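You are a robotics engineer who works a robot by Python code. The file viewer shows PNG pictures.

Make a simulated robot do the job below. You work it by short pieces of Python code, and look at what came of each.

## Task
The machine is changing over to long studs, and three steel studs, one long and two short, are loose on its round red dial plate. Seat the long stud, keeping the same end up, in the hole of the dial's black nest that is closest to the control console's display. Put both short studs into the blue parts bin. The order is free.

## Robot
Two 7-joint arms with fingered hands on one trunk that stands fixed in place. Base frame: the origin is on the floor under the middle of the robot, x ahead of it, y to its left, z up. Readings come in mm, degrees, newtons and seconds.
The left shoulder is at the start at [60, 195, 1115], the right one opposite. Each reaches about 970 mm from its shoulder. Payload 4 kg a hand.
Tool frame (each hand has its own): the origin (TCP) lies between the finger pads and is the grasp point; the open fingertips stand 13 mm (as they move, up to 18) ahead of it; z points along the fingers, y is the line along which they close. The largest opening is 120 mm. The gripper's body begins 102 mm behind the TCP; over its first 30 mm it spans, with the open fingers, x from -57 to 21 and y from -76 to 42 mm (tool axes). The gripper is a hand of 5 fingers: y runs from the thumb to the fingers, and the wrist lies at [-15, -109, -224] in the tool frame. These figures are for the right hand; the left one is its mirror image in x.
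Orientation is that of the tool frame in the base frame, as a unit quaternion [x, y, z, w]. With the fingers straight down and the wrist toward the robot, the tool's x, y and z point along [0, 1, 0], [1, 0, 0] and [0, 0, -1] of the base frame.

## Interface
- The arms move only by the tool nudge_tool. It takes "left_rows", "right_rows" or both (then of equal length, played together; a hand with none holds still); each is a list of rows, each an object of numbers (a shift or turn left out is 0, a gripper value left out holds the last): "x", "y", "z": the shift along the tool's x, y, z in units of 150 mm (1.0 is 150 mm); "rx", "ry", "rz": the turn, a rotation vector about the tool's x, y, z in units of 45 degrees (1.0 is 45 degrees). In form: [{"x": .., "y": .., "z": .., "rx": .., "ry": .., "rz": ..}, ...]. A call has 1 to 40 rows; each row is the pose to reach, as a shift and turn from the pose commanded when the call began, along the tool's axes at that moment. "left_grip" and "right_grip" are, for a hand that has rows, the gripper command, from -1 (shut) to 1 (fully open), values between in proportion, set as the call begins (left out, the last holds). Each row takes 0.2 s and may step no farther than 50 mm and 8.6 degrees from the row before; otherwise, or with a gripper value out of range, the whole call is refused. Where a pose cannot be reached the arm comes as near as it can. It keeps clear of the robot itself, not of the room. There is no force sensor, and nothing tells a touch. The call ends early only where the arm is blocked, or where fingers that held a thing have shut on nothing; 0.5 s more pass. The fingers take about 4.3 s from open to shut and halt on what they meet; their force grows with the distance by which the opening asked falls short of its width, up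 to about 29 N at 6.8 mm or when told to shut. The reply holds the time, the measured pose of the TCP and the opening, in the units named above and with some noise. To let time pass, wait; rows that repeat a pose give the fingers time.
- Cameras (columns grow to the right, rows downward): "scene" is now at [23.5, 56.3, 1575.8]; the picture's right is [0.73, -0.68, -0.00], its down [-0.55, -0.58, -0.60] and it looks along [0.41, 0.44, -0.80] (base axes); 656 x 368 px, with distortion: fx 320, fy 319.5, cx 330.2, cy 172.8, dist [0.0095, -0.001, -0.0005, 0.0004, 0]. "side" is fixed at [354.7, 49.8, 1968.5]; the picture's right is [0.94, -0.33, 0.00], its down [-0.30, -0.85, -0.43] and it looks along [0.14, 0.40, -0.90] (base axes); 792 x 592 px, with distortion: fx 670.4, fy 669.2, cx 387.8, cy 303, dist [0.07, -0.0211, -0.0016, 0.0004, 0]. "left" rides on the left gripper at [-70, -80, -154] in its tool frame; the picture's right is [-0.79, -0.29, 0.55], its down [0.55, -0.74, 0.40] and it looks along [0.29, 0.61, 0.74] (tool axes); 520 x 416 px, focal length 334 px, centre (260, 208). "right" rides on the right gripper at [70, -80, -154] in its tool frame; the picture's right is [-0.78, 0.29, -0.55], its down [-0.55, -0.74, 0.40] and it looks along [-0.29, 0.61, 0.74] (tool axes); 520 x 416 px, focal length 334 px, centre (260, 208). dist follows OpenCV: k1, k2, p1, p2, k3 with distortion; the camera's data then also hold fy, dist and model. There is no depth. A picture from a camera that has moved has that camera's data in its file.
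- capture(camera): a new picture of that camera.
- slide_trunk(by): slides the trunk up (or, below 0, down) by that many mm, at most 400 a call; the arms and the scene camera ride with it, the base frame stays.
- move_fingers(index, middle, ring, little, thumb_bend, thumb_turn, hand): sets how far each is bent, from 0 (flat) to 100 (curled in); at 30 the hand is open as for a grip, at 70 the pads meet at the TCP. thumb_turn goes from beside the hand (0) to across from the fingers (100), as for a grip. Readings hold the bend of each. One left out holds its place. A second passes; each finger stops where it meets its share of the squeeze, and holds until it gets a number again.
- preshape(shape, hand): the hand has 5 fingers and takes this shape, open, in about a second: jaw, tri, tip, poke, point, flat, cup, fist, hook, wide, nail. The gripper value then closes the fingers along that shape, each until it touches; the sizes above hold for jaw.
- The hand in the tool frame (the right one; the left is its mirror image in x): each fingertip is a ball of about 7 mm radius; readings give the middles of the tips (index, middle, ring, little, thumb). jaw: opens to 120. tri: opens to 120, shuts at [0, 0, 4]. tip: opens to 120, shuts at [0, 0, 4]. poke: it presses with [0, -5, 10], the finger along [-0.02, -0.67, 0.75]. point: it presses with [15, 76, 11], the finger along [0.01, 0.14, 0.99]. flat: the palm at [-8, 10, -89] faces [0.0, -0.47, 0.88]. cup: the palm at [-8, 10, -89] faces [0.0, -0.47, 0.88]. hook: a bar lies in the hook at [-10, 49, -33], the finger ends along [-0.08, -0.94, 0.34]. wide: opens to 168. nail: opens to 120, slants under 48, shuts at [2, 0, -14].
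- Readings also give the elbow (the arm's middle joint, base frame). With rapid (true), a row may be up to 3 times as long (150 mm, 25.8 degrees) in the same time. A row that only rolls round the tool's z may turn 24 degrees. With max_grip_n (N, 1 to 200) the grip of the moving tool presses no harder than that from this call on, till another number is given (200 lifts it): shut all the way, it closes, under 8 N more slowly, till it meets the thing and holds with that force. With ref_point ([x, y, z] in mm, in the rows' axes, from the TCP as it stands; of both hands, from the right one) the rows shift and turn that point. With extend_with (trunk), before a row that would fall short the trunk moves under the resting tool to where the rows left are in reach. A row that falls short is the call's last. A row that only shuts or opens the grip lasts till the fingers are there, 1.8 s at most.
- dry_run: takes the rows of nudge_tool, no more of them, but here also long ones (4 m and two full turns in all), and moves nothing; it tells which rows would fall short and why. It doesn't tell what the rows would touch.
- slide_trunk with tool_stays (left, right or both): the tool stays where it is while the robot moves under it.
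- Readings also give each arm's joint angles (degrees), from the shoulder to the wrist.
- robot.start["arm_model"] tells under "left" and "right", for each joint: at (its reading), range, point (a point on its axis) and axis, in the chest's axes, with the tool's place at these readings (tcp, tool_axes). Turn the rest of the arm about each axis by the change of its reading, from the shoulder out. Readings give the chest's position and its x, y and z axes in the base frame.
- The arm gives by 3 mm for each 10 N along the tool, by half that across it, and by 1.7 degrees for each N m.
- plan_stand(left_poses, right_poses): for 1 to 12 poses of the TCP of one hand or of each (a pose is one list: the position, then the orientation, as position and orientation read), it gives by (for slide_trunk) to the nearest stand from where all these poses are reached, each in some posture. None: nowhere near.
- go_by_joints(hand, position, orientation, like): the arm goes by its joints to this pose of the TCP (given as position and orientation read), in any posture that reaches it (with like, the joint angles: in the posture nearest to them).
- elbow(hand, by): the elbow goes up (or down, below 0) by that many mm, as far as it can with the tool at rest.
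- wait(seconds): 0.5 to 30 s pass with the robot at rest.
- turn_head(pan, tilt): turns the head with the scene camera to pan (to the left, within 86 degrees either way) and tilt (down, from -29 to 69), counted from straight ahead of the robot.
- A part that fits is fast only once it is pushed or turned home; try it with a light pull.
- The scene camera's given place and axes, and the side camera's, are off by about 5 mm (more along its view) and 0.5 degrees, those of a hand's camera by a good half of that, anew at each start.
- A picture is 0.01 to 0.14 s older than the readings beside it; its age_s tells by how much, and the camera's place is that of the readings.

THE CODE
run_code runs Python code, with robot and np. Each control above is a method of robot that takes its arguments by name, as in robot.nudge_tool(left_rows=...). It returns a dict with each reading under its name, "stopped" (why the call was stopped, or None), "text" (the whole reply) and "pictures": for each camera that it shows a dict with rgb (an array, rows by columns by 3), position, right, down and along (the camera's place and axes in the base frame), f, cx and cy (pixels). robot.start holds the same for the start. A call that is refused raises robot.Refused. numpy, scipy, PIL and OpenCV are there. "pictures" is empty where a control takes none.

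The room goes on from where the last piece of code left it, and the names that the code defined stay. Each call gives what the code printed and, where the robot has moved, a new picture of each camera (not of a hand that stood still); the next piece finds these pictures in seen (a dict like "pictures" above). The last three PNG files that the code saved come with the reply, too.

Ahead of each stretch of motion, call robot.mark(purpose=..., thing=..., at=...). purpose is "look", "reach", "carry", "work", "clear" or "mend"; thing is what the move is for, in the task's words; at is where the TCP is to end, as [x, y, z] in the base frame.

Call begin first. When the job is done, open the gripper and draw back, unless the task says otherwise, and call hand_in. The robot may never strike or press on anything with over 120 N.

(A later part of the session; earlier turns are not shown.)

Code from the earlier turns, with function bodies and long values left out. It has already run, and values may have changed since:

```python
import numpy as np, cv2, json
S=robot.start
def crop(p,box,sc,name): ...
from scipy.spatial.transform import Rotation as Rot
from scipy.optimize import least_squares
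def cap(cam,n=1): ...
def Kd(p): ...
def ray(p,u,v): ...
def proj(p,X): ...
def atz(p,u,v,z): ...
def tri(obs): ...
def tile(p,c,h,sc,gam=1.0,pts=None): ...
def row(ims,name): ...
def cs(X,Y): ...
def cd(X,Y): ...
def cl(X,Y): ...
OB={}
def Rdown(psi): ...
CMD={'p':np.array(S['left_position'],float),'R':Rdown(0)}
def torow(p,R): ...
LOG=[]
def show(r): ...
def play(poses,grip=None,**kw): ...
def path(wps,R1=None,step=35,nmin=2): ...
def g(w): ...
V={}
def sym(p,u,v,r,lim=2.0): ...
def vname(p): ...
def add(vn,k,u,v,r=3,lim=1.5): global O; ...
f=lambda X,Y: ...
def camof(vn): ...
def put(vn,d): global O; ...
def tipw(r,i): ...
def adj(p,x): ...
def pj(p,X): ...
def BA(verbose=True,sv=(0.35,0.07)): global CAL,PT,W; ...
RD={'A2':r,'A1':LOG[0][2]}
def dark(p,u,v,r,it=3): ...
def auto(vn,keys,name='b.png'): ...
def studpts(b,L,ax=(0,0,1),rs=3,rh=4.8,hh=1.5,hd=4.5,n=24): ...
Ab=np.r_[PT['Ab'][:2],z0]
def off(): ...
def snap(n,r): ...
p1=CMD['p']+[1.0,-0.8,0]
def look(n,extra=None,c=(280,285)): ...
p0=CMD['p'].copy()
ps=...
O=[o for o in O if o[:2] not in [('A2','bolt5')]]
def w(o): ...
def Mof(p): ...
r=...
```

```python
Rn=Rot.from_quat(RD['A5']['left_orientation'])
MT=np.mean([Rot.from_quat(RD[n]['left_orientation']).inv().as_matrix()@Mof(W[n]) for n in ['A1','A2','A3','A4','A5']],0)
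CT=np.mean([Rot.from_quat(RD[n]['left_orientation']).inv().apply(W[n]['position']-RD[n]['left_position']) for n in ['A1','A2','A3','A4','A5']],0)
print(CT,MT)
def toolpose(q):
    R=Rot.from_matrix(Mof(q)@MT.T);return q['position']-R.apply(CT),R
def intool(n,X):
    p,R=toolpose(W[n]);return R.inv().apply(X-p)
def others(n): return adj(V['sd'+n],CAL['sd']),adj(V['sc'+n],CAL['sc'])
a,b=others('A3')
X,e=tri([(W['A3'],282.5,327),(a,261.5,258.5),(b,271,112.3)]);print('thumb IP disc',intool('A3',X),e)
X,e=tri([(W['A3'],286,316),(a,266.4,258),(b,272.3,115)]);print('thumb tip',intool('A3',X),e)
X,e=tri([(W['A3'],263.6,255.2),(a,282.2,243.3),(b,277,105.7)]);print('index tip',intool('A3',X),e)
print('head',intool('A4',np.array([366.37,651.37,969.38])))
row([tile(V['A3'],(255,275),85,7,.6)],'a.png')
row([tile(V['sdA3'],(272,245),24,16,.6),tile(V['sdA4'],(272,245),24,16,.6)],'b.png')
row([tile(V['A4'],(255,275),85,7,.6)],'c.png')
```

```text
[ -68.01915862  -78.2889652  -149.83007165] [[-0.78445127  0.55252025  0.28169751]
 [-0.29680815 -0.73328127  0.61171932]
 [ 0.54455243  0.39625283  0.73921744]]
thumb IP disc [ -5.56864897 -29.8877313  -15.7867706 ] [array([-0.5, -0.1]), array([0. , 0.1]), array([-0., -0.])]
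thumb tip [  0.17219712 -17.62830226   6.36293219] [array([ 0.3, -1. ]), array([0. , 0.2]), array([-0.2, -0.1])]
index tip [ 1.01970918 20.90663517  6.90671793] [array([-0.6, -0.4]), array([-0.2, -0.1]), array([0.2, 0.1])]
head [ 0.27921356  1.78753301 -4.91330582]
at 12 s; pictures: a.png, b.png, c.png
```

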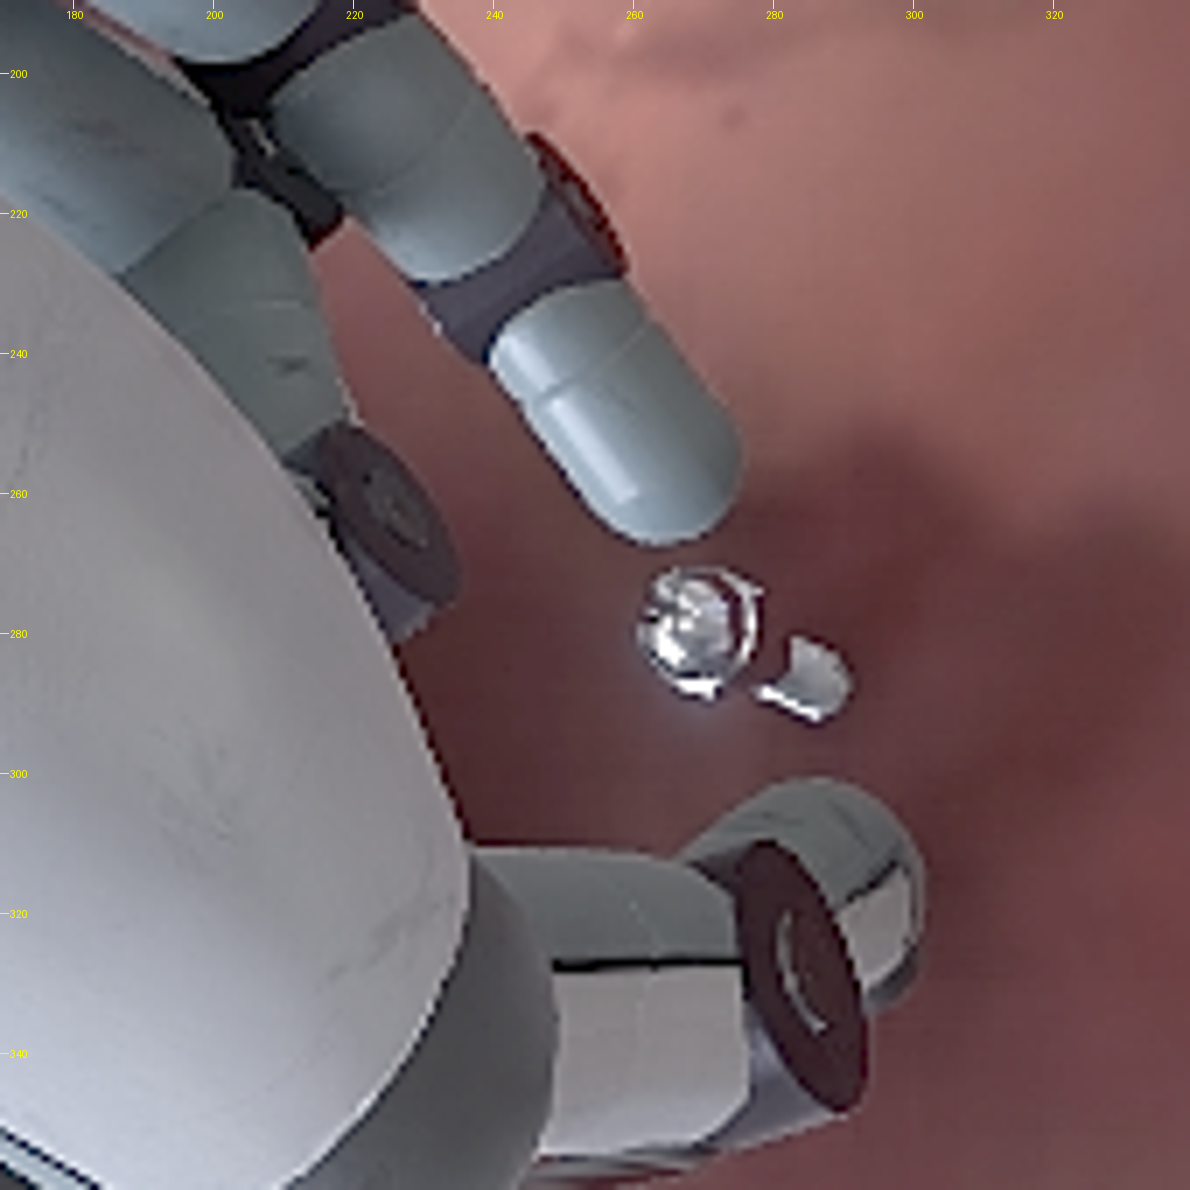

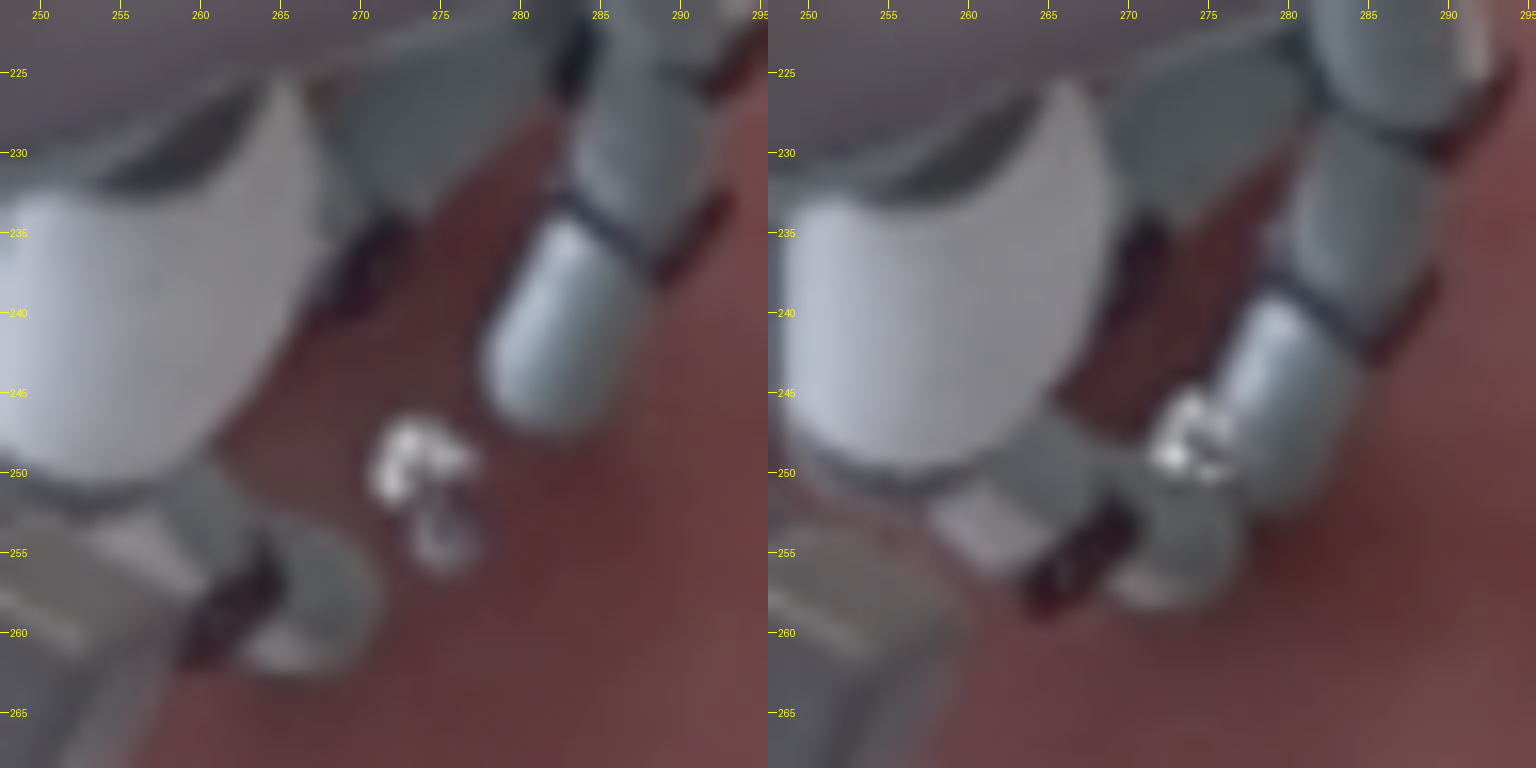

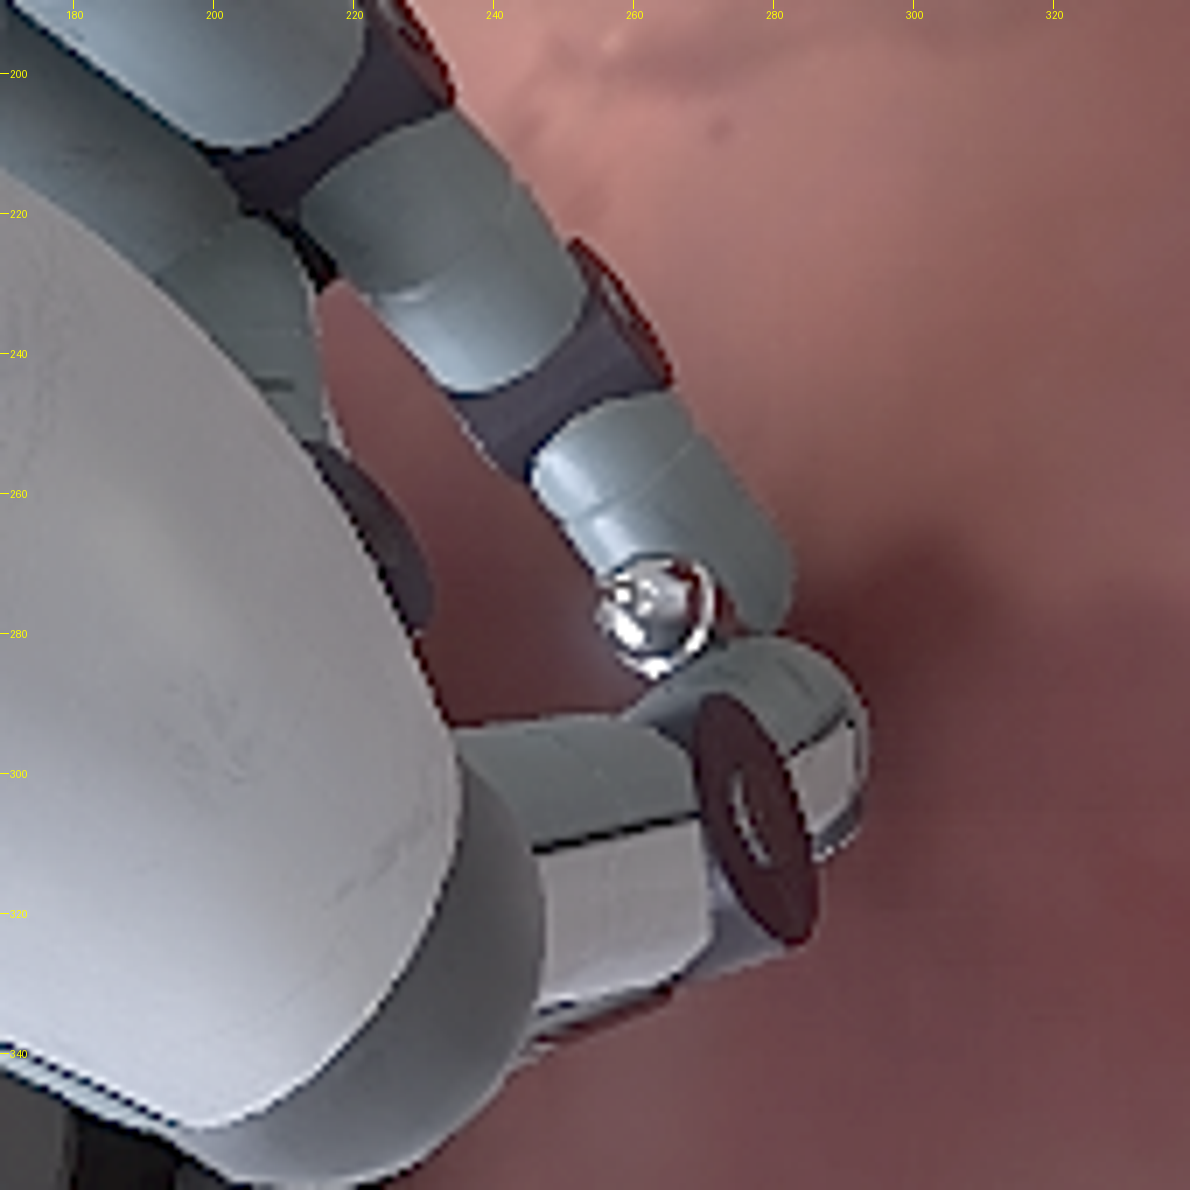

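```python
robot.mark(purpose='carry',thing='first short stud',at=[612,254,829])
ps=path([(560,325,1020),(611,256,955),(612,254,829)],Rdown(10),step=42)
# finish turning before the hand enters the bin
n=len(ps);R0=CMD['R']
ps=[(p,Rdown(30-20*min(1,(i+1)/(0.6*n)))) for i,(p,_) in enumerate(ps)]
print(np.array([p for p,_ in ps]).round())
d=robot.dry_run(left_rows=[torow(*a) for a in ps]);print(d['text'])
if 'every row' in d['text']:
    r=play(ps); snap('A6',r); look('A6')
```

```text
[[ 421.  513. 1027.]
 [ 434.  495. 1027.]
 [ 451.  473. 1027.]
 [ 470.  447. 1026.]
 [ 491.  419. 1025.]
 [ 513.  389. 1024.]
 [ 535.  359. 1023.]
 [ 556.  330. 1020.]
 [ 580.  298. 1010.]
 [ 602.  268.  983.]
 [ 611.  256.  953.]
 [ 612.  255.  924.]
 [ 612.  254.  894.]
 [ 612.  254.  867.]
 [ 612.  254.  844.]
 [ 612.  254.  829.]]
every row is in reach
left fingertips at the last pose, as now bent (base frame): [[618.0, 254.0, 825.0], [605.0, 260.0, 901.0], [601.0, 275.0, 909.0], [597.0, 289.0, 914.0], [603.0, 251.0, 827.0]]
t 15.2 stop None cmd [612. 254. 829.] pos [610.0, 252.5, 831.1] roterr [-0.26  0.22  0.07] w 1.0
  tips [[0.5, 7.0, 4.3], [8.0, -5.0, -71.3], [23.9, -5.4, -78.9], [38.0, -7.1, -83.7], [0.1, -8.1, 3.1]] bend [69.0, 100.0, 100.0, 100.0, 69.0, 100.0] elbow [281.3, 387.9, 1315.5] chest [0.8, -0.2, 1115.2]
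at 15 s; pictures: scene, left, side, a.png, c.png
```

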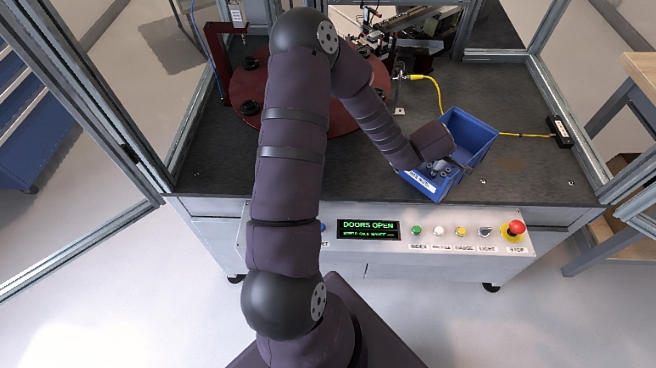

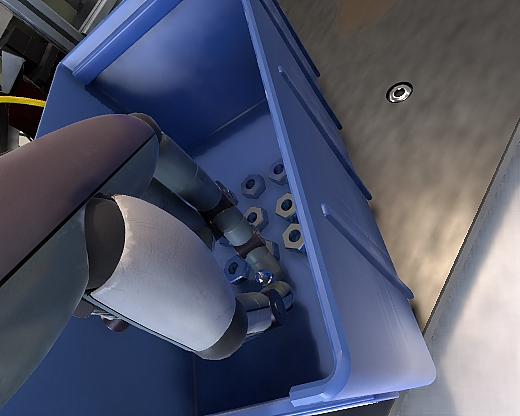

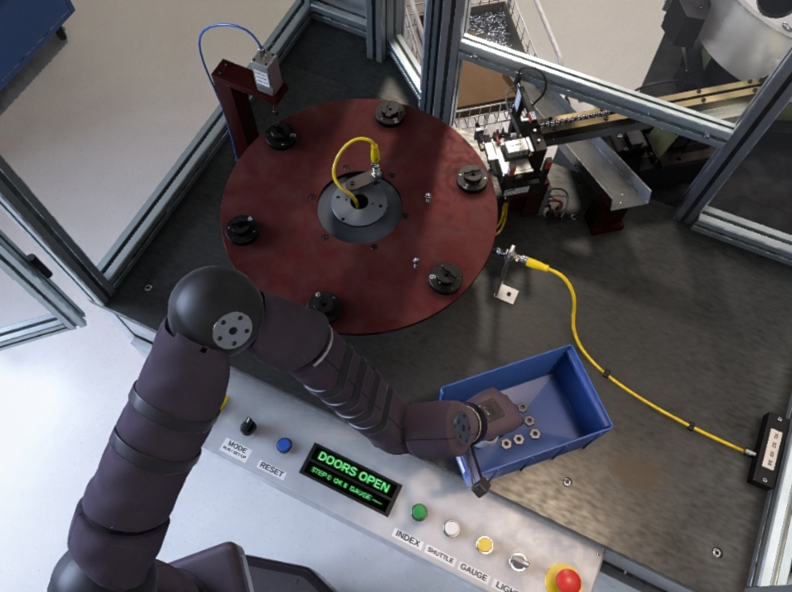

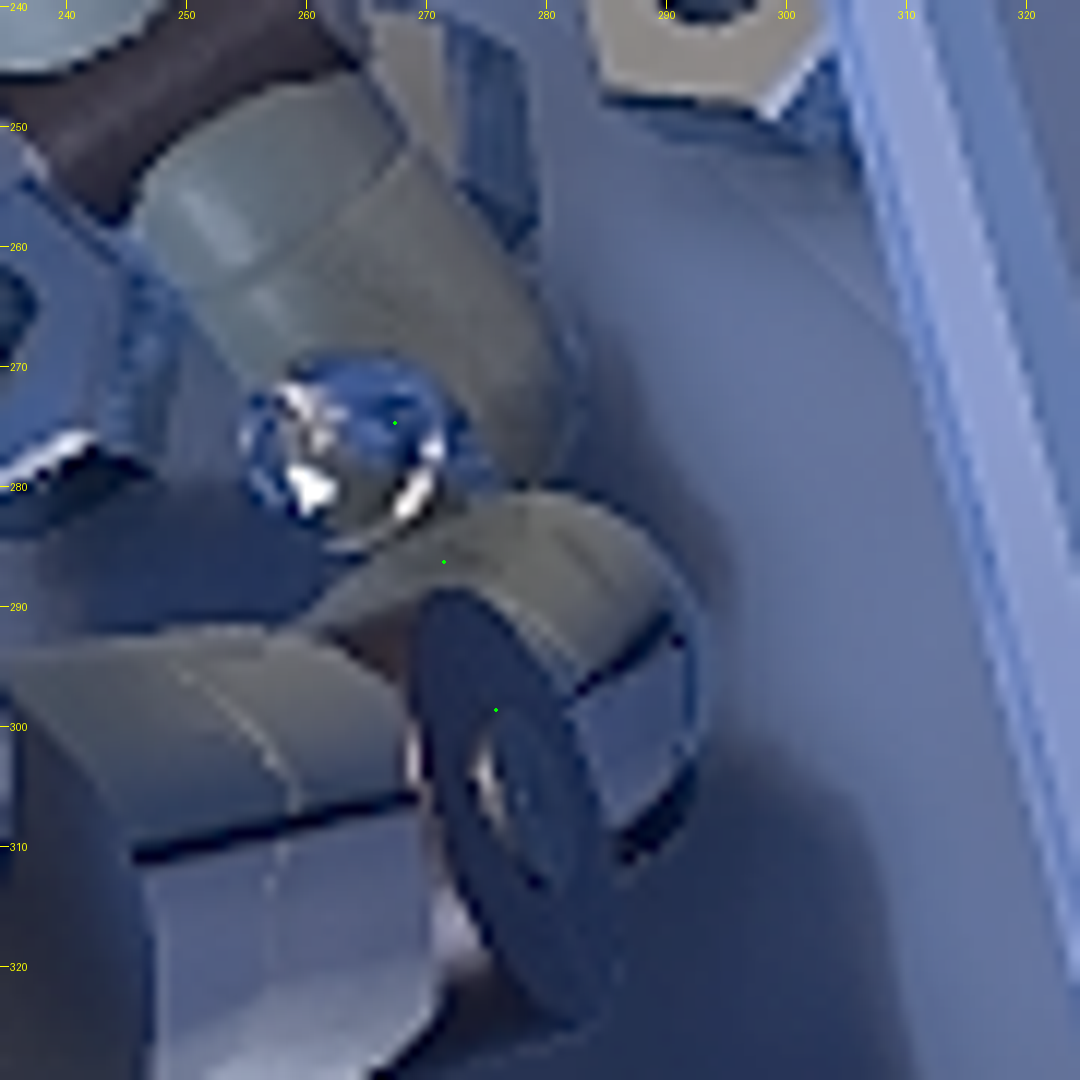

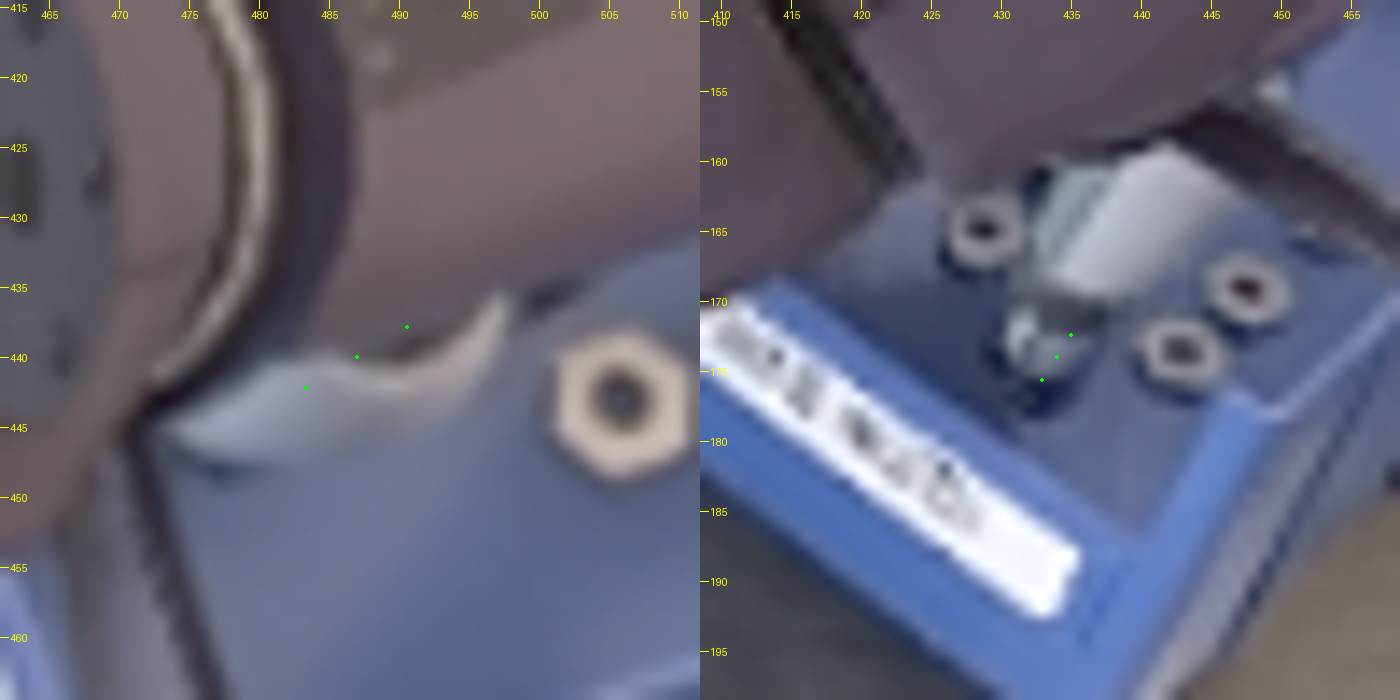

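```python
auto('A6',['n3','n5','n7','n8','n9','n4'],'b.png')
def Rt(psi,al): return Rdown(psi)*Rot.from_rotvec([0,np.radians(al),0])
TC=dict(V['A5']);TC['position']=CT;TC['right'],TC['down'],TC['along']=MT.T
PC=np.array([0.5,1.6,5.5])
ims=[]
for al in (0,20,30):
    dn=np.array([-np.sin(np.radians(al)),0,np.cos(np.radians(al))])
    ims.append(tile(V['A5'],(282,285),32,8,.7,pj(TC,studpts(PC+19*dn,26,-dn,rs=2.7))))
row(ims,'a.png')
for psi,al in ((0,30),(15,30),(30,30)):
    seq=[((612,254,960),Rdown(10)),((650,666,1030),Rt(psi,al)),((650,666,965),Rt(psi,al)),((583,548,975),Rt(psi,al)),((412,523,1010),Rt(psi,al)),((412,523,980),Rt(psi,al))]
    print(psi,al,robot.dry_run(left_rows=[torow(*a) for a in seq])['text'])
AM=S['arm_model']['left']
def fk(q):
    R=Rot.identity();t=np.zeros(3);pts=[]
    for i in range(7):
        pt=np.array(AM['point'][i]);pts.append(R.apply(pt)+t)
        Ri=Rot.from_rotvec(np.array(AM['axis'][i])*np.radians(q[i]-AM['at'][i]))
        t=t+R.apply(pt-Ri.apply(pt));R=R*Ri
    c=np.array([1,0,1115.])
    return R.apply(AM['tcp'])+t+c,R*Rot.from_matrix(np.array(AM['tool_axes']).T),np.array(pts)+c
for n in RD: print(n,RD[n]['left_joint angles'],(fk(RD[n]['left_joint angles'])[0]-RD[n]['left_position']).round(1))
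```

```text
n3 [232.6 268. ] [2.  1.1]
n5 [250.5 219.1] [0.6 2.7]
n7 [278. 169.] [1.  1.2]
n8 [286.4 204.8] [1.6 1. ]
n9 [294.1 235.5] [1.5 0.7]
n4 [249.6 183.7] [0.9 0.8]
0 30 every row is in reach
left fingertips at the last pose, as now bent (base frame): [[418.0, 524.0, 977.0], [406.0, 493.0, 1047.0], [405.0, 503.0, 1062.0], [404.0, 513.0, 1073.0], [403.0, 523.0, 978.0]]
15 30 every row is in reach
left fingertips at the last pose, as now bent (base frame): [[417.0, 526.0, 977.0], [414.0, 493.0, 1047.0], [410.0, 502.0, 1062.0], [407.0, 511.0, 1073.0], [403.0, 521.0, 978.0]]
30 30 every row is in reach
left fingertips at the last pose, as now bent (base frame): [[416.0, 527.0, 977.0], [421.0, 495.0, 1047.0], [415.0, 503.0, 1062.0], [409.0, 510.0, 1073.0], [403.0, 519.0, 978.0]]
A2 [22.7, 4.6, -30.1, 106.9, 17.8, 20.1, -41.6] [-0.8 -1.   1.1]
A1 [20.1, -4.8, -26.2, 111.2, -4.5, 23.3, -19.9] [-1.3 -1.   0.7]
A3 [28.9, 8.9, -26.7, 105.5, 28.7, 19.0, -52.6] [-1.4 -1.5  1.3]
A4 [28.6, 8.9, -26.8, 105.6, 28.5, 18.8, -52.2] [-0.9 -0.5  1.4]
A5 [29.9, -8.0, -5.6, 132.8, -57.4, 11.0, 41.0] [-0.9 -0.3  2.3]
A6 [30.5, 38.9, 17.4, 121.9, -141.4, 30.5, 120.0] [-0.5  0.1  1.3]
at 15 s; pictures: scene, side, b.png, a.png
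```

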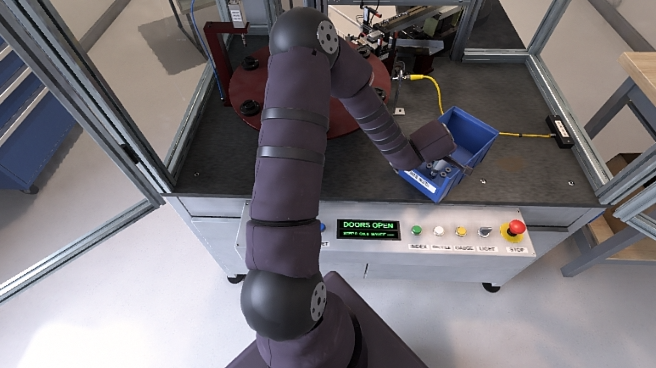

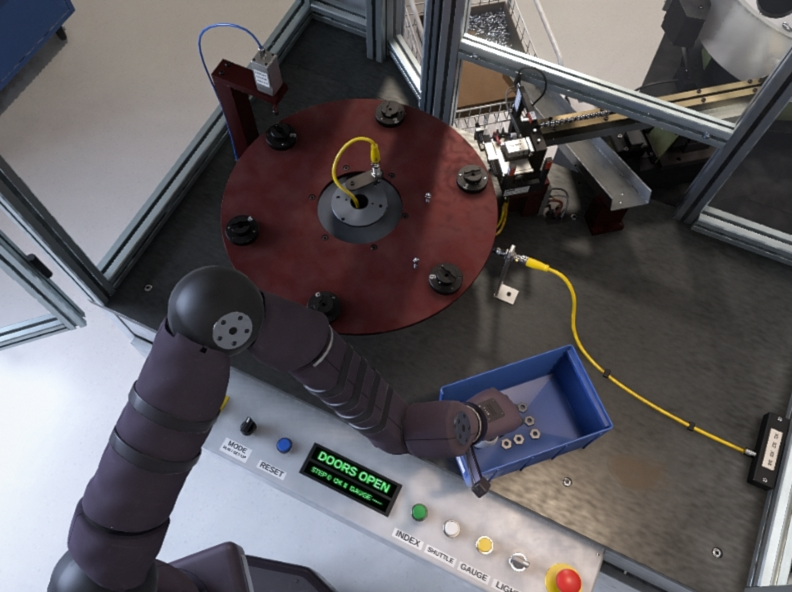

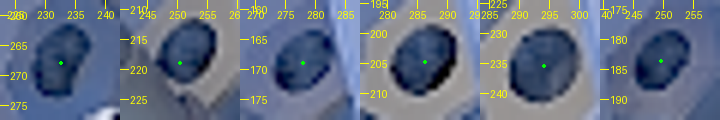

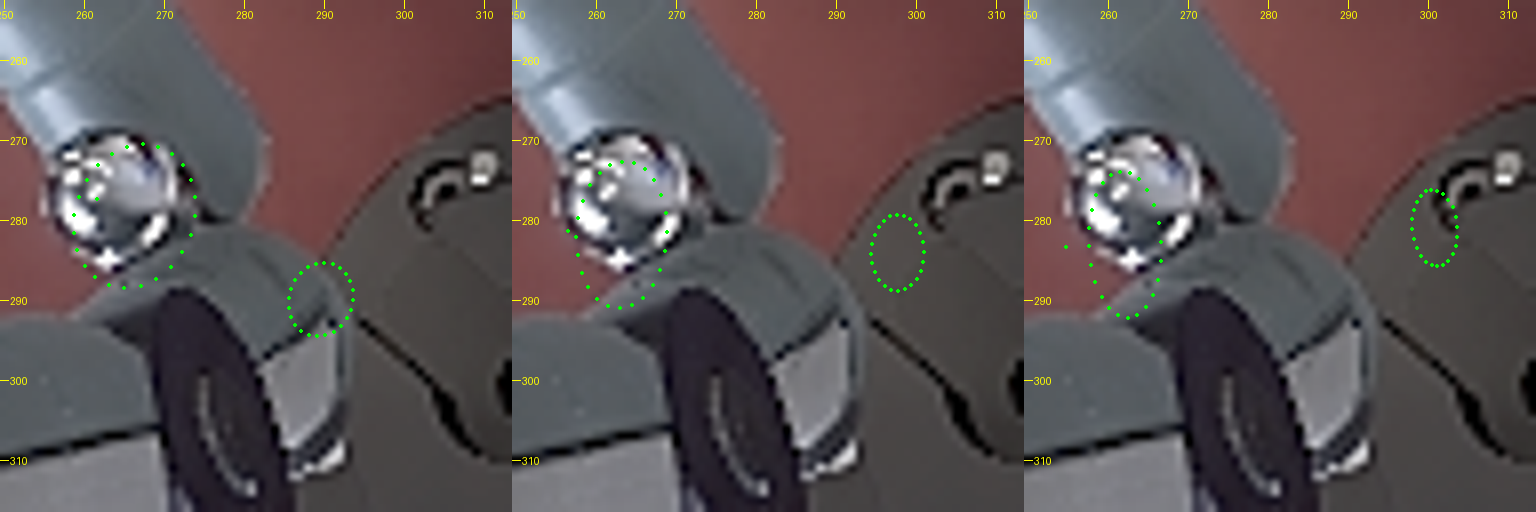

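```python
robot.mark(purpose='clear',thing='first short stud',at=[612,256,950])
p0=CMD['p'].copy();R0=CMD['R']
r=play([(p0,R0)]*2+[(p0+[0,0,z],R0) for z in (8,30,62,97,125)],grip=g(30))
RG=Rt(15,28)
def tcpfor(X,R=None): return np.array(X,float)-(RG if R is None else R).apply(PC)
Cb=np.array([650,666.3,948.3])
robot.mark(purpose='reach',thing='second short stud',at=list(tcpfor(Cb+[0,0,12]).round()))
ps=path([(618,320,1020),(638,540,1040),tcpfor(Cb+[0,0,52])],RG,step=45)
print(np.array([p for p,_ in ps]).round())
d=robot.dry_run(left_rows=[torow(*a) for a in ps]);print(d['text'])
if 'every row' in d['text']:
    r=play(ps); snap('C1',r); look('C1',studpts(Cb,18),c=(300,280));print(r['left_joint angles'])
```

```text
t 18.1 stop None cmd [612. 254. 954.] pos [609.0, 251.8, 957.0] roterr [-0.26  0.22 -0.02] w 28.9
  tips [[-0.5, 21.5, 5.2], [7.4, -7.1, -56.0], [24.0, -10.0, -65.9], [37.3, -10.5, -73.7], [-0.3, -22.9, 4.1]] bend [59.0, 93.0, 95.0, 96.0, 60.0, 100.0] elbow [214.7, 343.6, 1394.9] chest [0.7, -0.4, 1115.1]
[[ 613.  263.  967.]
 [ 614.  278.  987.]
 [ 616.  298. 1008.]
 [ 618.  325. 1021.]
 [ 622.  359. 1027.]
 [ 625.  399. 1032.]
 [ 629.  444. 1036.]
 [ 633.  488. 1039.]
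 [ 637.  530. 1040.]
 [ 641.  568. 1038.]
 [ 644.  601. 1029.]
 [ 646.  629. 1019.]
 [ 648.  650. 1011.]
 [ 649.  663. 1005.]]
every row is in reach
left fingertips at the last pose, as now bent (base frame): [[669.0, 670.0, 1002.0], [646.0, 641.0, 1059.0], [641.0, 650.0, 1076.0], [638.0, 657.0, 1089.0], [626.0, 658.0, 1002.0]]
t 21.8 stop None cmd [ 649.2  663.  1004.9] pos [649.0, 662.5, 1005.1] roterr [ 0.12  0.08 -0.17] w 28.9
  tips [[-0.5, 21.5, 5.2], [7.4, -7.1, -56.0], [24.0, -10.0, -65.9], [37.3, -10.5, -73.7], [-0.3, -22.9, 4.1]] bend [59.0, 93.0, 95.0, 96.0, 60.0, 100.0] elbow [254.8, 392.7, 1332.8] chest [0.8, 0.3, 1115.1]
[30.6, 33.0, 2.3, 83.2, -78.7, 25.3, 33.5]
at 22 s; pictures: scene, left, side, a.png, c.png
```

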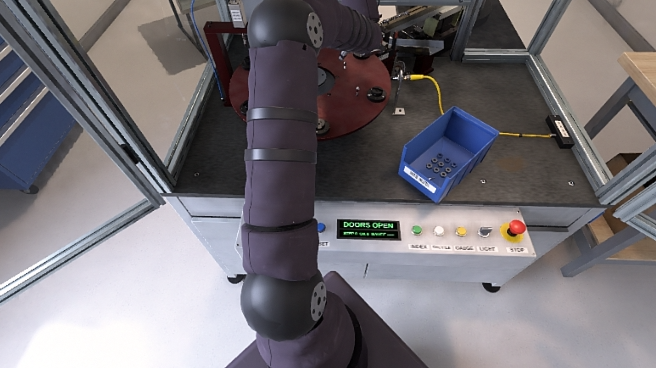

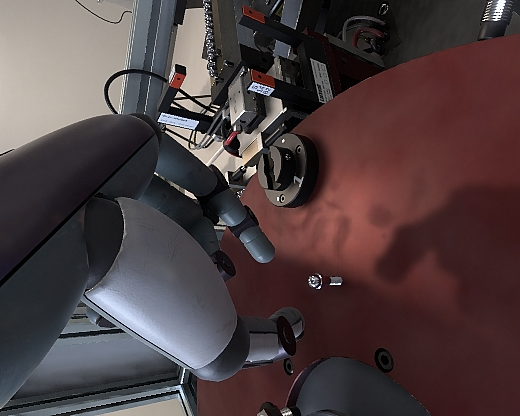

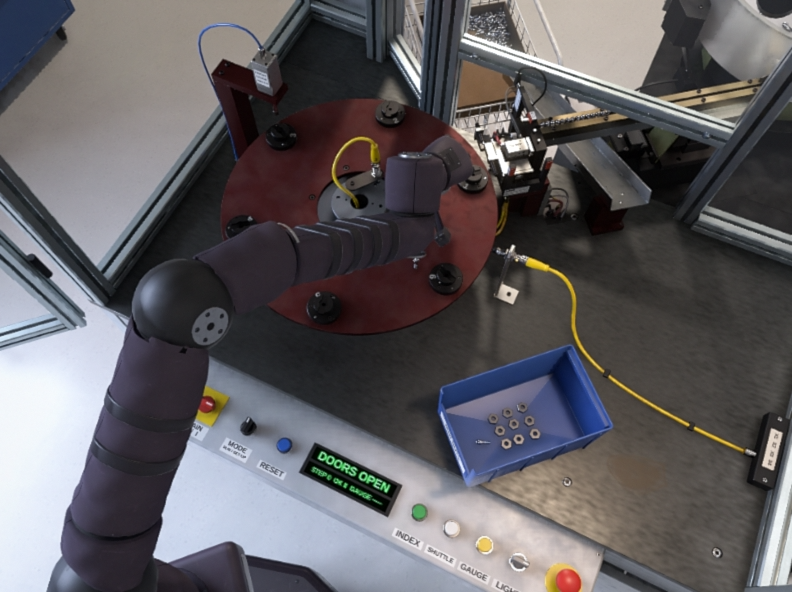

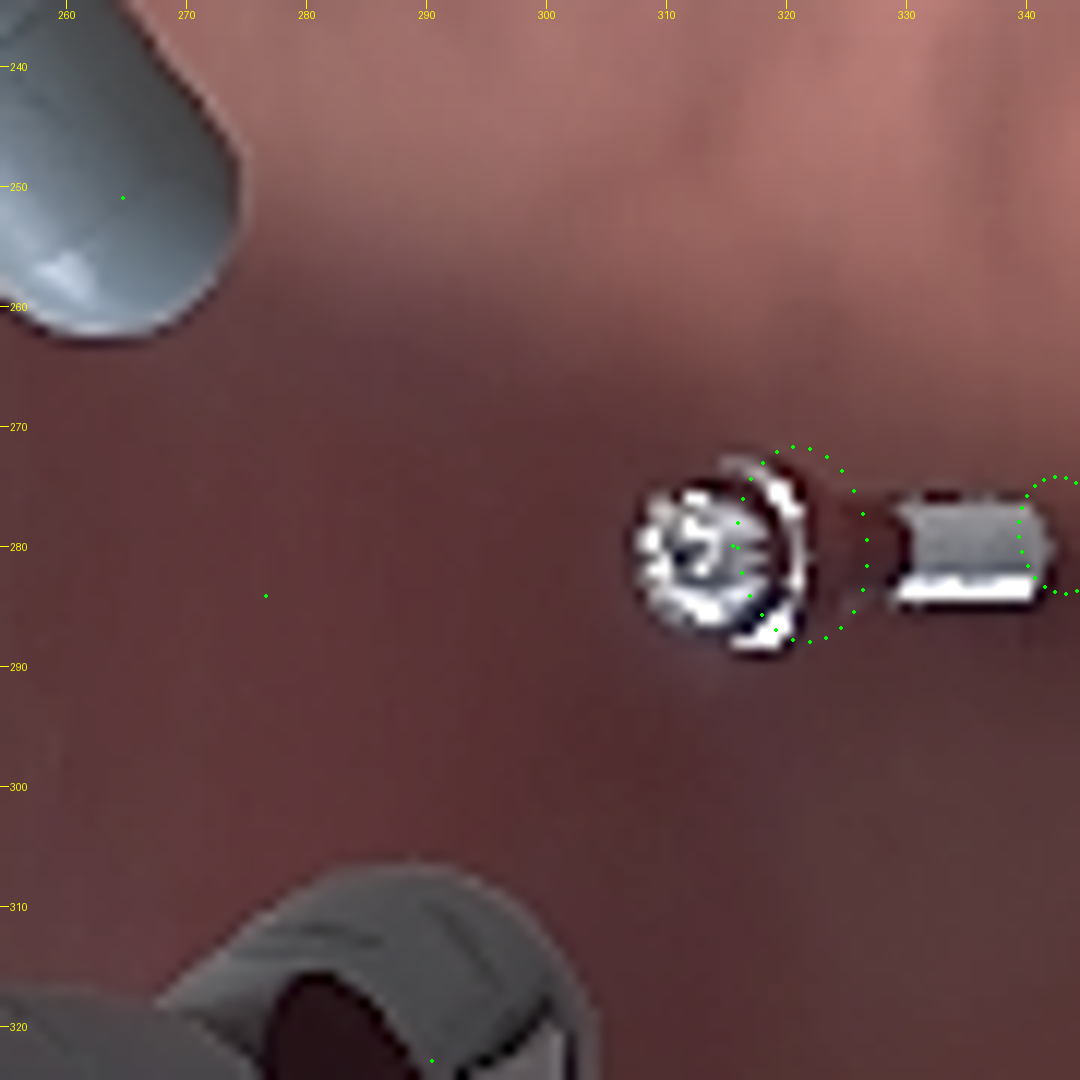

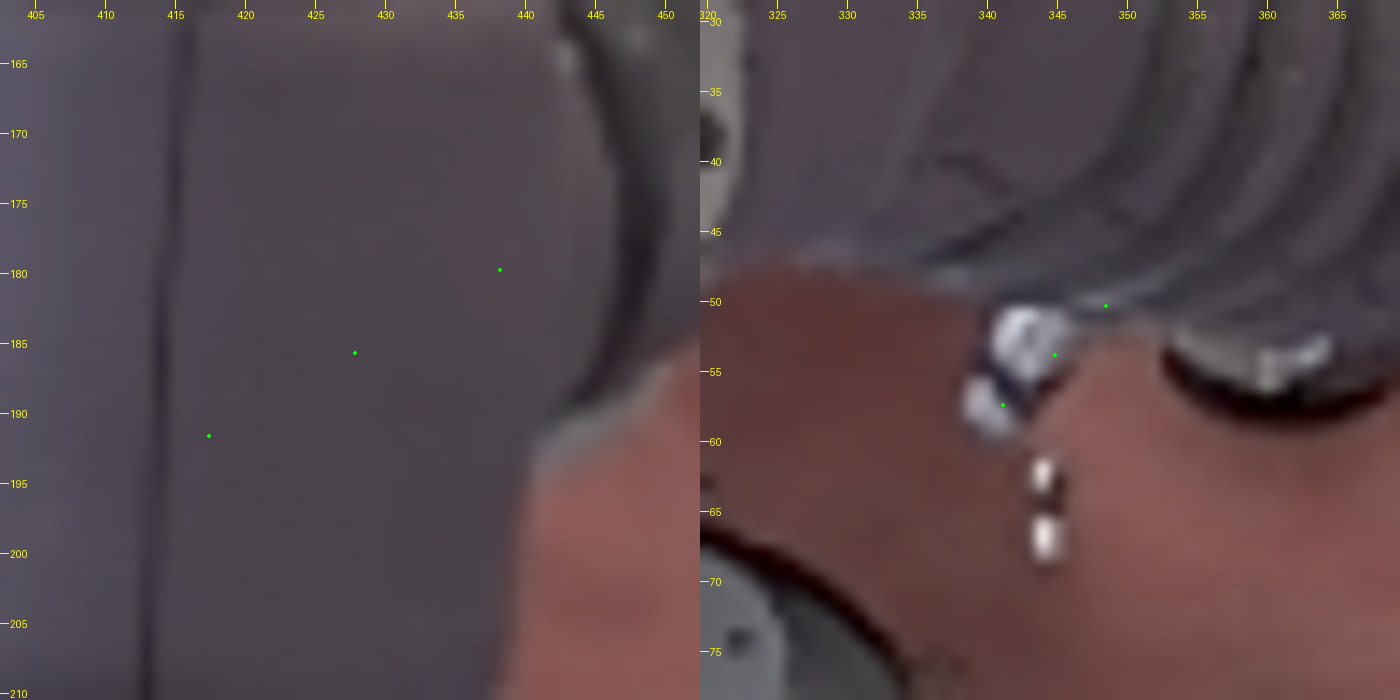

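```python
RD['L0']=S
auto('C1',['bolt2','bolt3'],'b.png')
put('C1',dict(Ch=(314.6,280.7),Cb=(339.1,280.3)));put('A1',dict(Cb=(324,54.8),Bb=(442.7,61.3)));put('sdA1',dict(Cb=(427,200.8),Bb=(414.8,266.8)));put('scA1',dict(Cb=(344.3,67.8),Bb=(356.5,95.6)));put('L0',dict(Bb=(266,241)))
row([tile(V['A5'],(222,94),16,16,.7),tile(V['A5'],(307,109),16,16,.7),tile(V['C1'],(384,360),16,16,.6)],'a.png')
row([tile(V['C1'],(288,170),42,9,.6),tile(V['A5'],(229,45),24,14,.6)],'c.png')
```

```text
bolt2 [384.3 359.6] [-2.1  2.1]
bolt3 [288.1 366.2] [-2.5  1.8]
at 22 s; pictures: b.png, a.png, c.png
```

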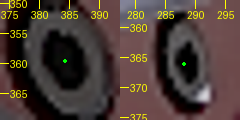

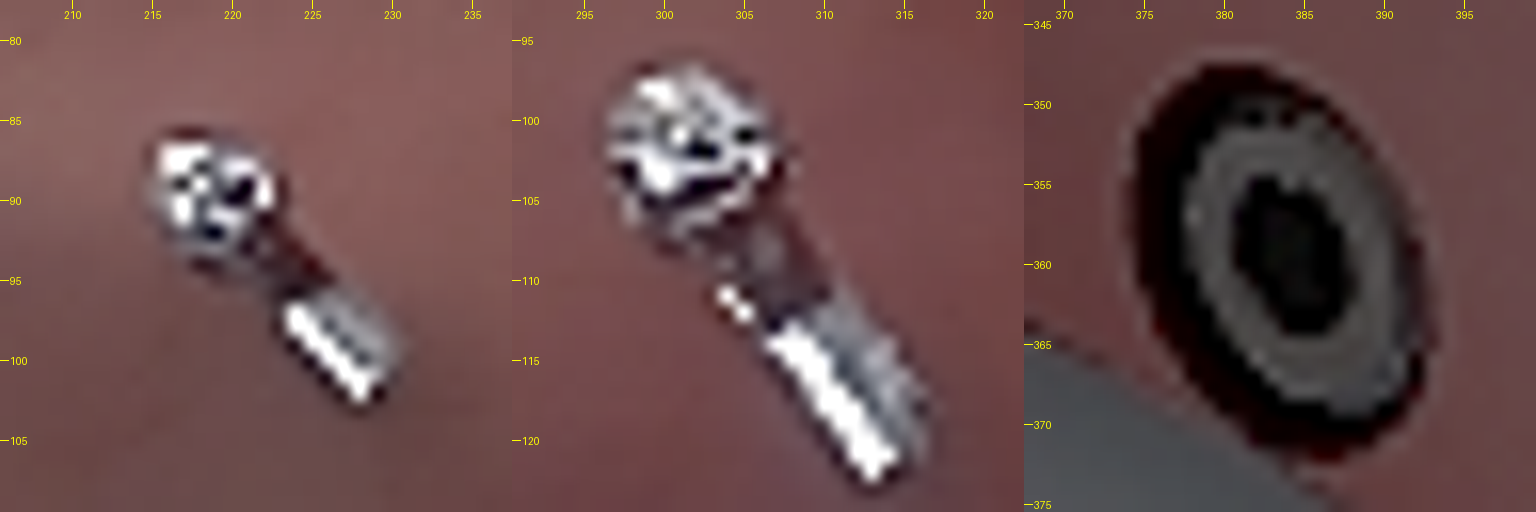

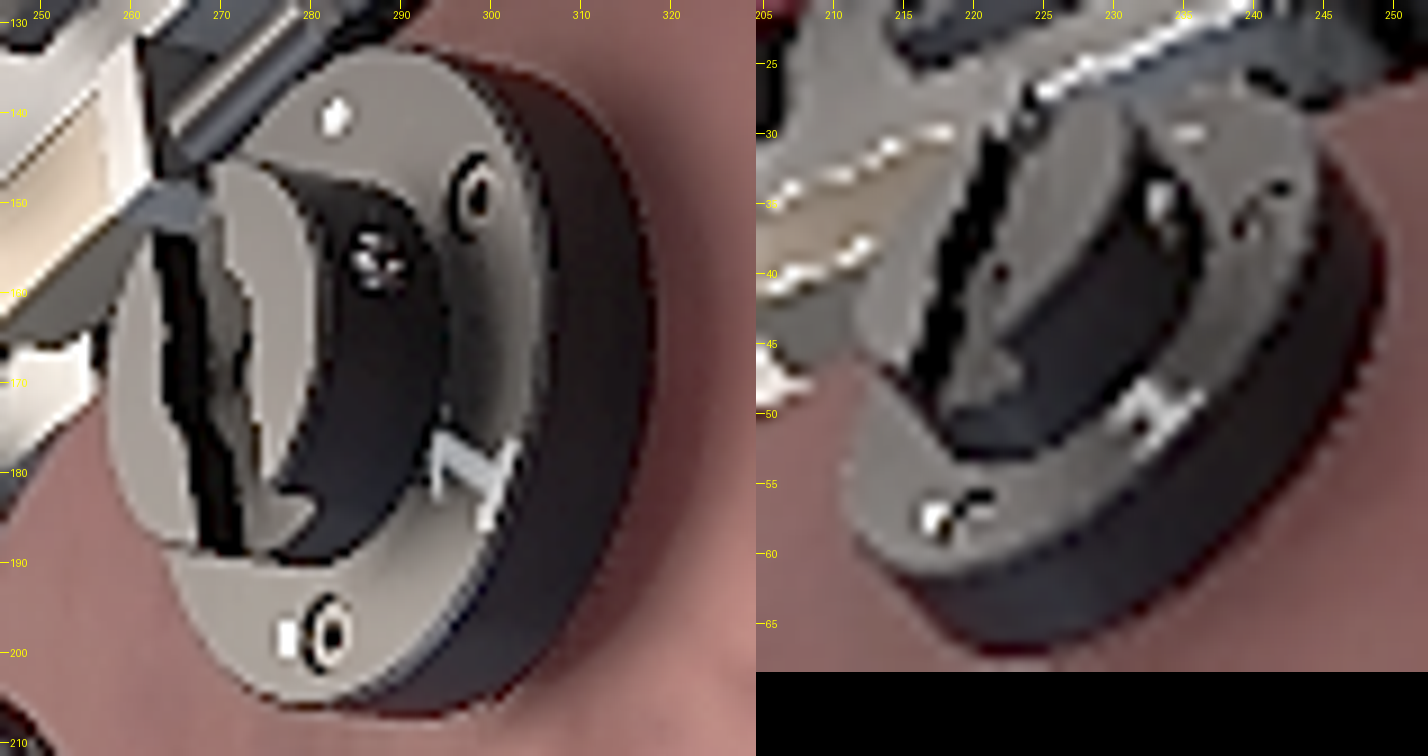

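```python
put('A5',dict(Ch=(218.8,89.8),Cb=(228.2,100.3),Bh=(301.8,102),Bb=(313.6,119.9),s1a=(240.3,35.3),s1b=(219.6,56.8)))
put('C1',dict(s1a=(298.4,149.5),s1b=(282.4,198.3)))
O=[o for o in O if not(o[1]=='h2' and o[0] in('A2','A3','A4'))]
MN=np.mean([Rot.from_quat(RD[n]['left_orientation']).inv().as_matrix()@Mof(V[n]) for n in RD],0);MN=Rot.from_matrix(MN)
CN=np.array([-70,-80,-154.])
# fingertip pixels: (view, finger, u, v, sigma)
TT=[('A1',0,260.3,243.6,.7),('A1',4,293,331,1.2),('sdA1',0,278.4,222.7,.4),('scA1',0,277,82,.4),('L0',0,249.2,190.8,1),('L0',1,228.8,204.8,1),('L0',2,205.5,214.3,1),
 ('A2',0,261.7,247.8,.7),('A2',4,289.5,324.5,1.2),('sdA2',0,281.9,233,.4),('scA2',0,276.8,96,.4),('sdA2',4,261.6,251.5,.5),
 ('A3',0,263.6,255.2,.7),('A3',4,286,316,1.2),('sdA3',0,282.2,243.3,.4),('sdA3',4,266.4,258,.5),('scA3',0,277,105.7,.4),('scA3',4,272.3,115,.5),('C1',0,262.8,250.8,.7),('C1',4,288.6,322.2,1.2)]
from scipy.sparse import lil_matrix
def base(v): return {'sc':'L0','sd':'L0'}.get(v, v[2:] if v[:2] in('sc','sd') else v)
def cmdof(n):
    for c,R,r in LOG:
        if r is RD[n]: return c,R
def BA2(show_=()):
    global CAL,PT,W,CT,MT,TP,TC,FT
    views=sorted(set(o[0] for o in O)|set(t[0] for t in TT)); hv=[v for v in views if camof(v)=='L']; sv=[v for v in views if camof(v)=='sc']
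    names=[k for k in sorted(set(o[1] for o in O)) if len(set((o[0] if camof(o[0])=='L' else camof(o[0])) for o in O if o[1]==k))>1]
    ob=[o for o in O if o[1] in names]; ix={k:i for i,k in enumerate(names)}
    X0=[tri([(adj(V[o[0]],CAL[camof(o[0])]),o[2],o[3]) for o in ob if o[1]==k])[0] for k in names]
    ft=sorted(set((base(t[0]),t[1]) for t in TT))
    byv={v:([ix[o[1]] for o in ob if o[0]==v],np.array([o[2:4] for o in ob if o[0]==v]).reshape(-1,2),np.array([.5 if o[1][0] in 'ABCn' else .3 for o in ob if o[0]==v])) for v in views}
    pri={}
    for v in hv:
        R1=Rot.from_matrix(Mof(V[v]))*MN.inv();p1=V[v]['position']-R1.apply(CN);R2=Rot.from_quat(RD[v]['left_orientation'])
        pri[v]=((p1+RD[v]['left_position'])/2,Rot.concatenate([R1,R2]).mean())
    sz=np.cumsum([0,18,6*len(hv),6*len(sv),3*len(ft),3*len(names)])
    def un(x):
        C=dict(zip(['sc','sd','L'],x[:18].reshape(3,6)));Dh=x[sz[1]:sz[2]].reshape(-1,6);Ds=x[sz[2]:sz[3]].reshape(-1,6);F=x[sz[3]:sz[4]].reshape(-1,3);P=x[sz[4]:].reshape(-1,3)
        ct=CN+MN.apply(C['L'][:3]);mt=MN*Rot.from_rotvec(np.radians(C['L'][3:]));Wv={};tp={}
        for v,d in zip(hv,Dh):
            p=pri[v][0]+d[:3];R=Rot.from_rotvec(np.radians(d[3:]))*pri[v][1];tp[v]=(p,R)
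            q=dict(V[v]);q['position']=p+R.apply(ct);q['right'],q['down'],q['along']=(R*mt).as_matrix().T;Wv[v]=q
        for v,d in zip(sv,Ds):Wv[v]=adj(V[v],C['sc']+d)
        for v in views:
            if camof(v)=='sd':Wv[v]=adj(V[v],C['sd'])
        return C,Dh,Ds,F,P,Wv,tp,ct,mt
    def res(x):
        C,Dh,Ds,F,P,Wv,tp,ct,mt=un(x);R=[]
        for v in views:
            i,uv,s=byv[v]
            if len(i): R.append(((pj(Wv[v],P[i])-uv)/s[:,None]).ravel())
        R+=[(Dh/np.repeat([.4,.08],3)).ravel(),(Ds/np.repeat([.3,.03],3)).ravel(),F.ravel()/.6]
        for v,k,a,b,s in TT:
            n=base(v);X=tp[n][0]+tp[n][1].apply(RD[n]['left_fingertips'][k]+F[ft.index((n,k))]);R.append((pj(Wv[v],X)[0]-[a,b])/s)
        R+= [C['sc']/[5,5,8,.5,.5,.5],C['sd']/[5,5,8,.5,.5,.5],C['L']/[3,3,4,.3,.3,.3]]
        bz=np.array([P[i,2] for i,k in enumerate(names) if k.startswith('bolt')]);R.append((bz-bz.mean())/.15)
        bz=np.array([P[ix[k+'b'],2] for k in 'ABC']);R.append((bz-bz.mean())/.2)
        for k in 'ABC':R.append((P[ix[k+'b']]-P[ix[k+'h']])[:2]/.2)
        return np.concatenate(R)
    o=least_squares(res,np.r_[np.zeros(sz[4]),np.ravel(X0)],loss='soft_l1',f_scale=2,max_nfev=25,x_scale='jac')
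    CAL,Dh,Ds,F,P,W,TP,CT,mt=un(o.x);PT=dict(zip(names,P));MT=mt.as_matrix();FT={k:RD[k[0]]['left_fingertips'][k[1]]+f for k,f in zip(ft,F)}
    TC=dict(V['A5']);TC['position']=CT;TC['right'],TC['down'],TC['along']=MT.T
    sg=np.sqrt(np.diag(np.linalg.inv(o.jac.T@o.jac)))
    for i,c in enumerate(CAL):print(c,CAL[c].round(2),'+-',sg[6*i:6*i+6].round(2))
    for v,d in zip(hv,Dh):
        i,uv,s=byv[v];e=pj(W[v],P[i])-uv;c=cmdof(v)
        print(' ',v,d.round(2),'rms',np.sqrt((e**2).mean()).round(2),'vs cmd',None if c is None else ((TP[v][0]-c[0]).round(1),np.degrees((TP[v][1]*c[1].inv()).as_rotvec()).round(2)),[(names[j],ee.round(1)) for j,ee in zip(i,e) if np.abs(ee).max()>.7])
    for k in show_:print(k,PT[k].round(2),sg[sz[4]+3*ix[k]:][:3].round(1))
BA2(['Ah','Ab','Bh','Bb','Ch','Cb','hole5','bolt0'])
print({k:v.round(1) for k,v in FT.items()})
```

```text
sc [-0.88  0.53  2.7  -0.74 -0.22  0.24] +- [2.85 2.68 2.03 0.16 0.17 0.1 ]
sd [ 0.65 -1.83  3.15 -0.23  0.05 -0.06] +- [3.37 2.83 1.33 0.14 0.17 0.09]
L [-0.02  1.69  2.53  0.11  0.35  0.24] +- [0.43 0.4  0.94 0.09 0.1  0.08]
  A1 [-0.35  0.35 -0.31  0.02  0.01  0.  ] rms 0.25 vs cmd (array([ 0.5, -0.9,  1.5]), array([-0.03, -0.13,  0.22])) [('Bh', array([0.1, 0.7]))]
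  A2 [-0.04  0.03  0.03  0.04  0.04 -0.04] rms 0.15 vs cmd (array([ 0.2, -1.6,  1.8]), array([ 0.05, -0.1 ,  0.14])) []
  A3 [ 0.08 -0.15  0.17 -0.04  0.   -0.01] rms 0.13 vs cmd (array([-0.6, -1.1,  1.6]), array([-0.08,  0.01,  0.09])) []
  A4 [-0.08  0.21  0.31  0.06 -0.01 -0.01] rms 0.15 vs cmd (array([-0.4, -1.5,  0.9]), array([-0.01,  0.02,  0.12])) []
  A5 [ 0.32  0.    0.25 -0.01 -0.01 -0.02] rms 0.25 vs cmd (array([-1.1, -1. ,  0.7]), array([-0.07, -0.04,  0.08])) [('Bh', array([-0.8, -0.2]))]
  A6 [ 0.16 -0.01  0.1   0.   -0.   -0.01] rms 0.12 vs cmd (array([-0.9, -1.7,  1.5]), array([-0.19,  0.17,  0.02])) []
  C1 [-0.09 -0.13 -0.35 -0.02 -0.02  0.01] rms 0.15 vs cmd (array([ 0. , -0.2,  0.1]), array([ 0.16,  0.13, -0.12])) []
  L0 [-0.03 -0.33 -0.21 -0.06  0.01  0.03] rms 0.16 vs cmd None []
Ah [363.63 648.86 970.29] [0.4 0.7 1.1]
Ab [363.66 648.85 951.58] [0.4 0.7 1. ]
Bh [581.94 546.05 978.41] [0.7 0.8 1. ]
Bb [581.93 546.17 951.61] [0.7 0.8 1. ]
Ch [649.03 664.67 971.37] [0.6 1.  1. ]
Cb [648.97 664.71 951.56] [0.6 1.  1. ]
hole5 [411.83 522.29 970.33] [0.5 0.6 1. ]
bolt0 [452.76 654.36 950.23] [0.4 0.7 0.9]
{('A1', 0): array([-0.2, 26.9,  5.3]), ('A1', 4): array([ -0.9, -27.9,   4.3]), ('A2', 0): array([-0.2, 24.1,  5. ]), ('A2', 4): array([ -0. , -24. ,   3.1]), ('A3', 0): array([ 0.2, 18.8,  4.7]), ('A3', 4): array([ -0.5, -19.6,   4.3]), ('C1', 0): array([-0.5, 21.7,  5.1]), ('C1', 4): array([ -0.3, -23. ,   4.1]), ('L0', 0): array([-6.6, 67.2,  5. ]), ('L0', 1): array([10.8, 67.2,  4.7]), ('L0', 2): array([28.1, 68.5,  0.2])}
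at 22 s; pictures: none, as the robot has not moved
```

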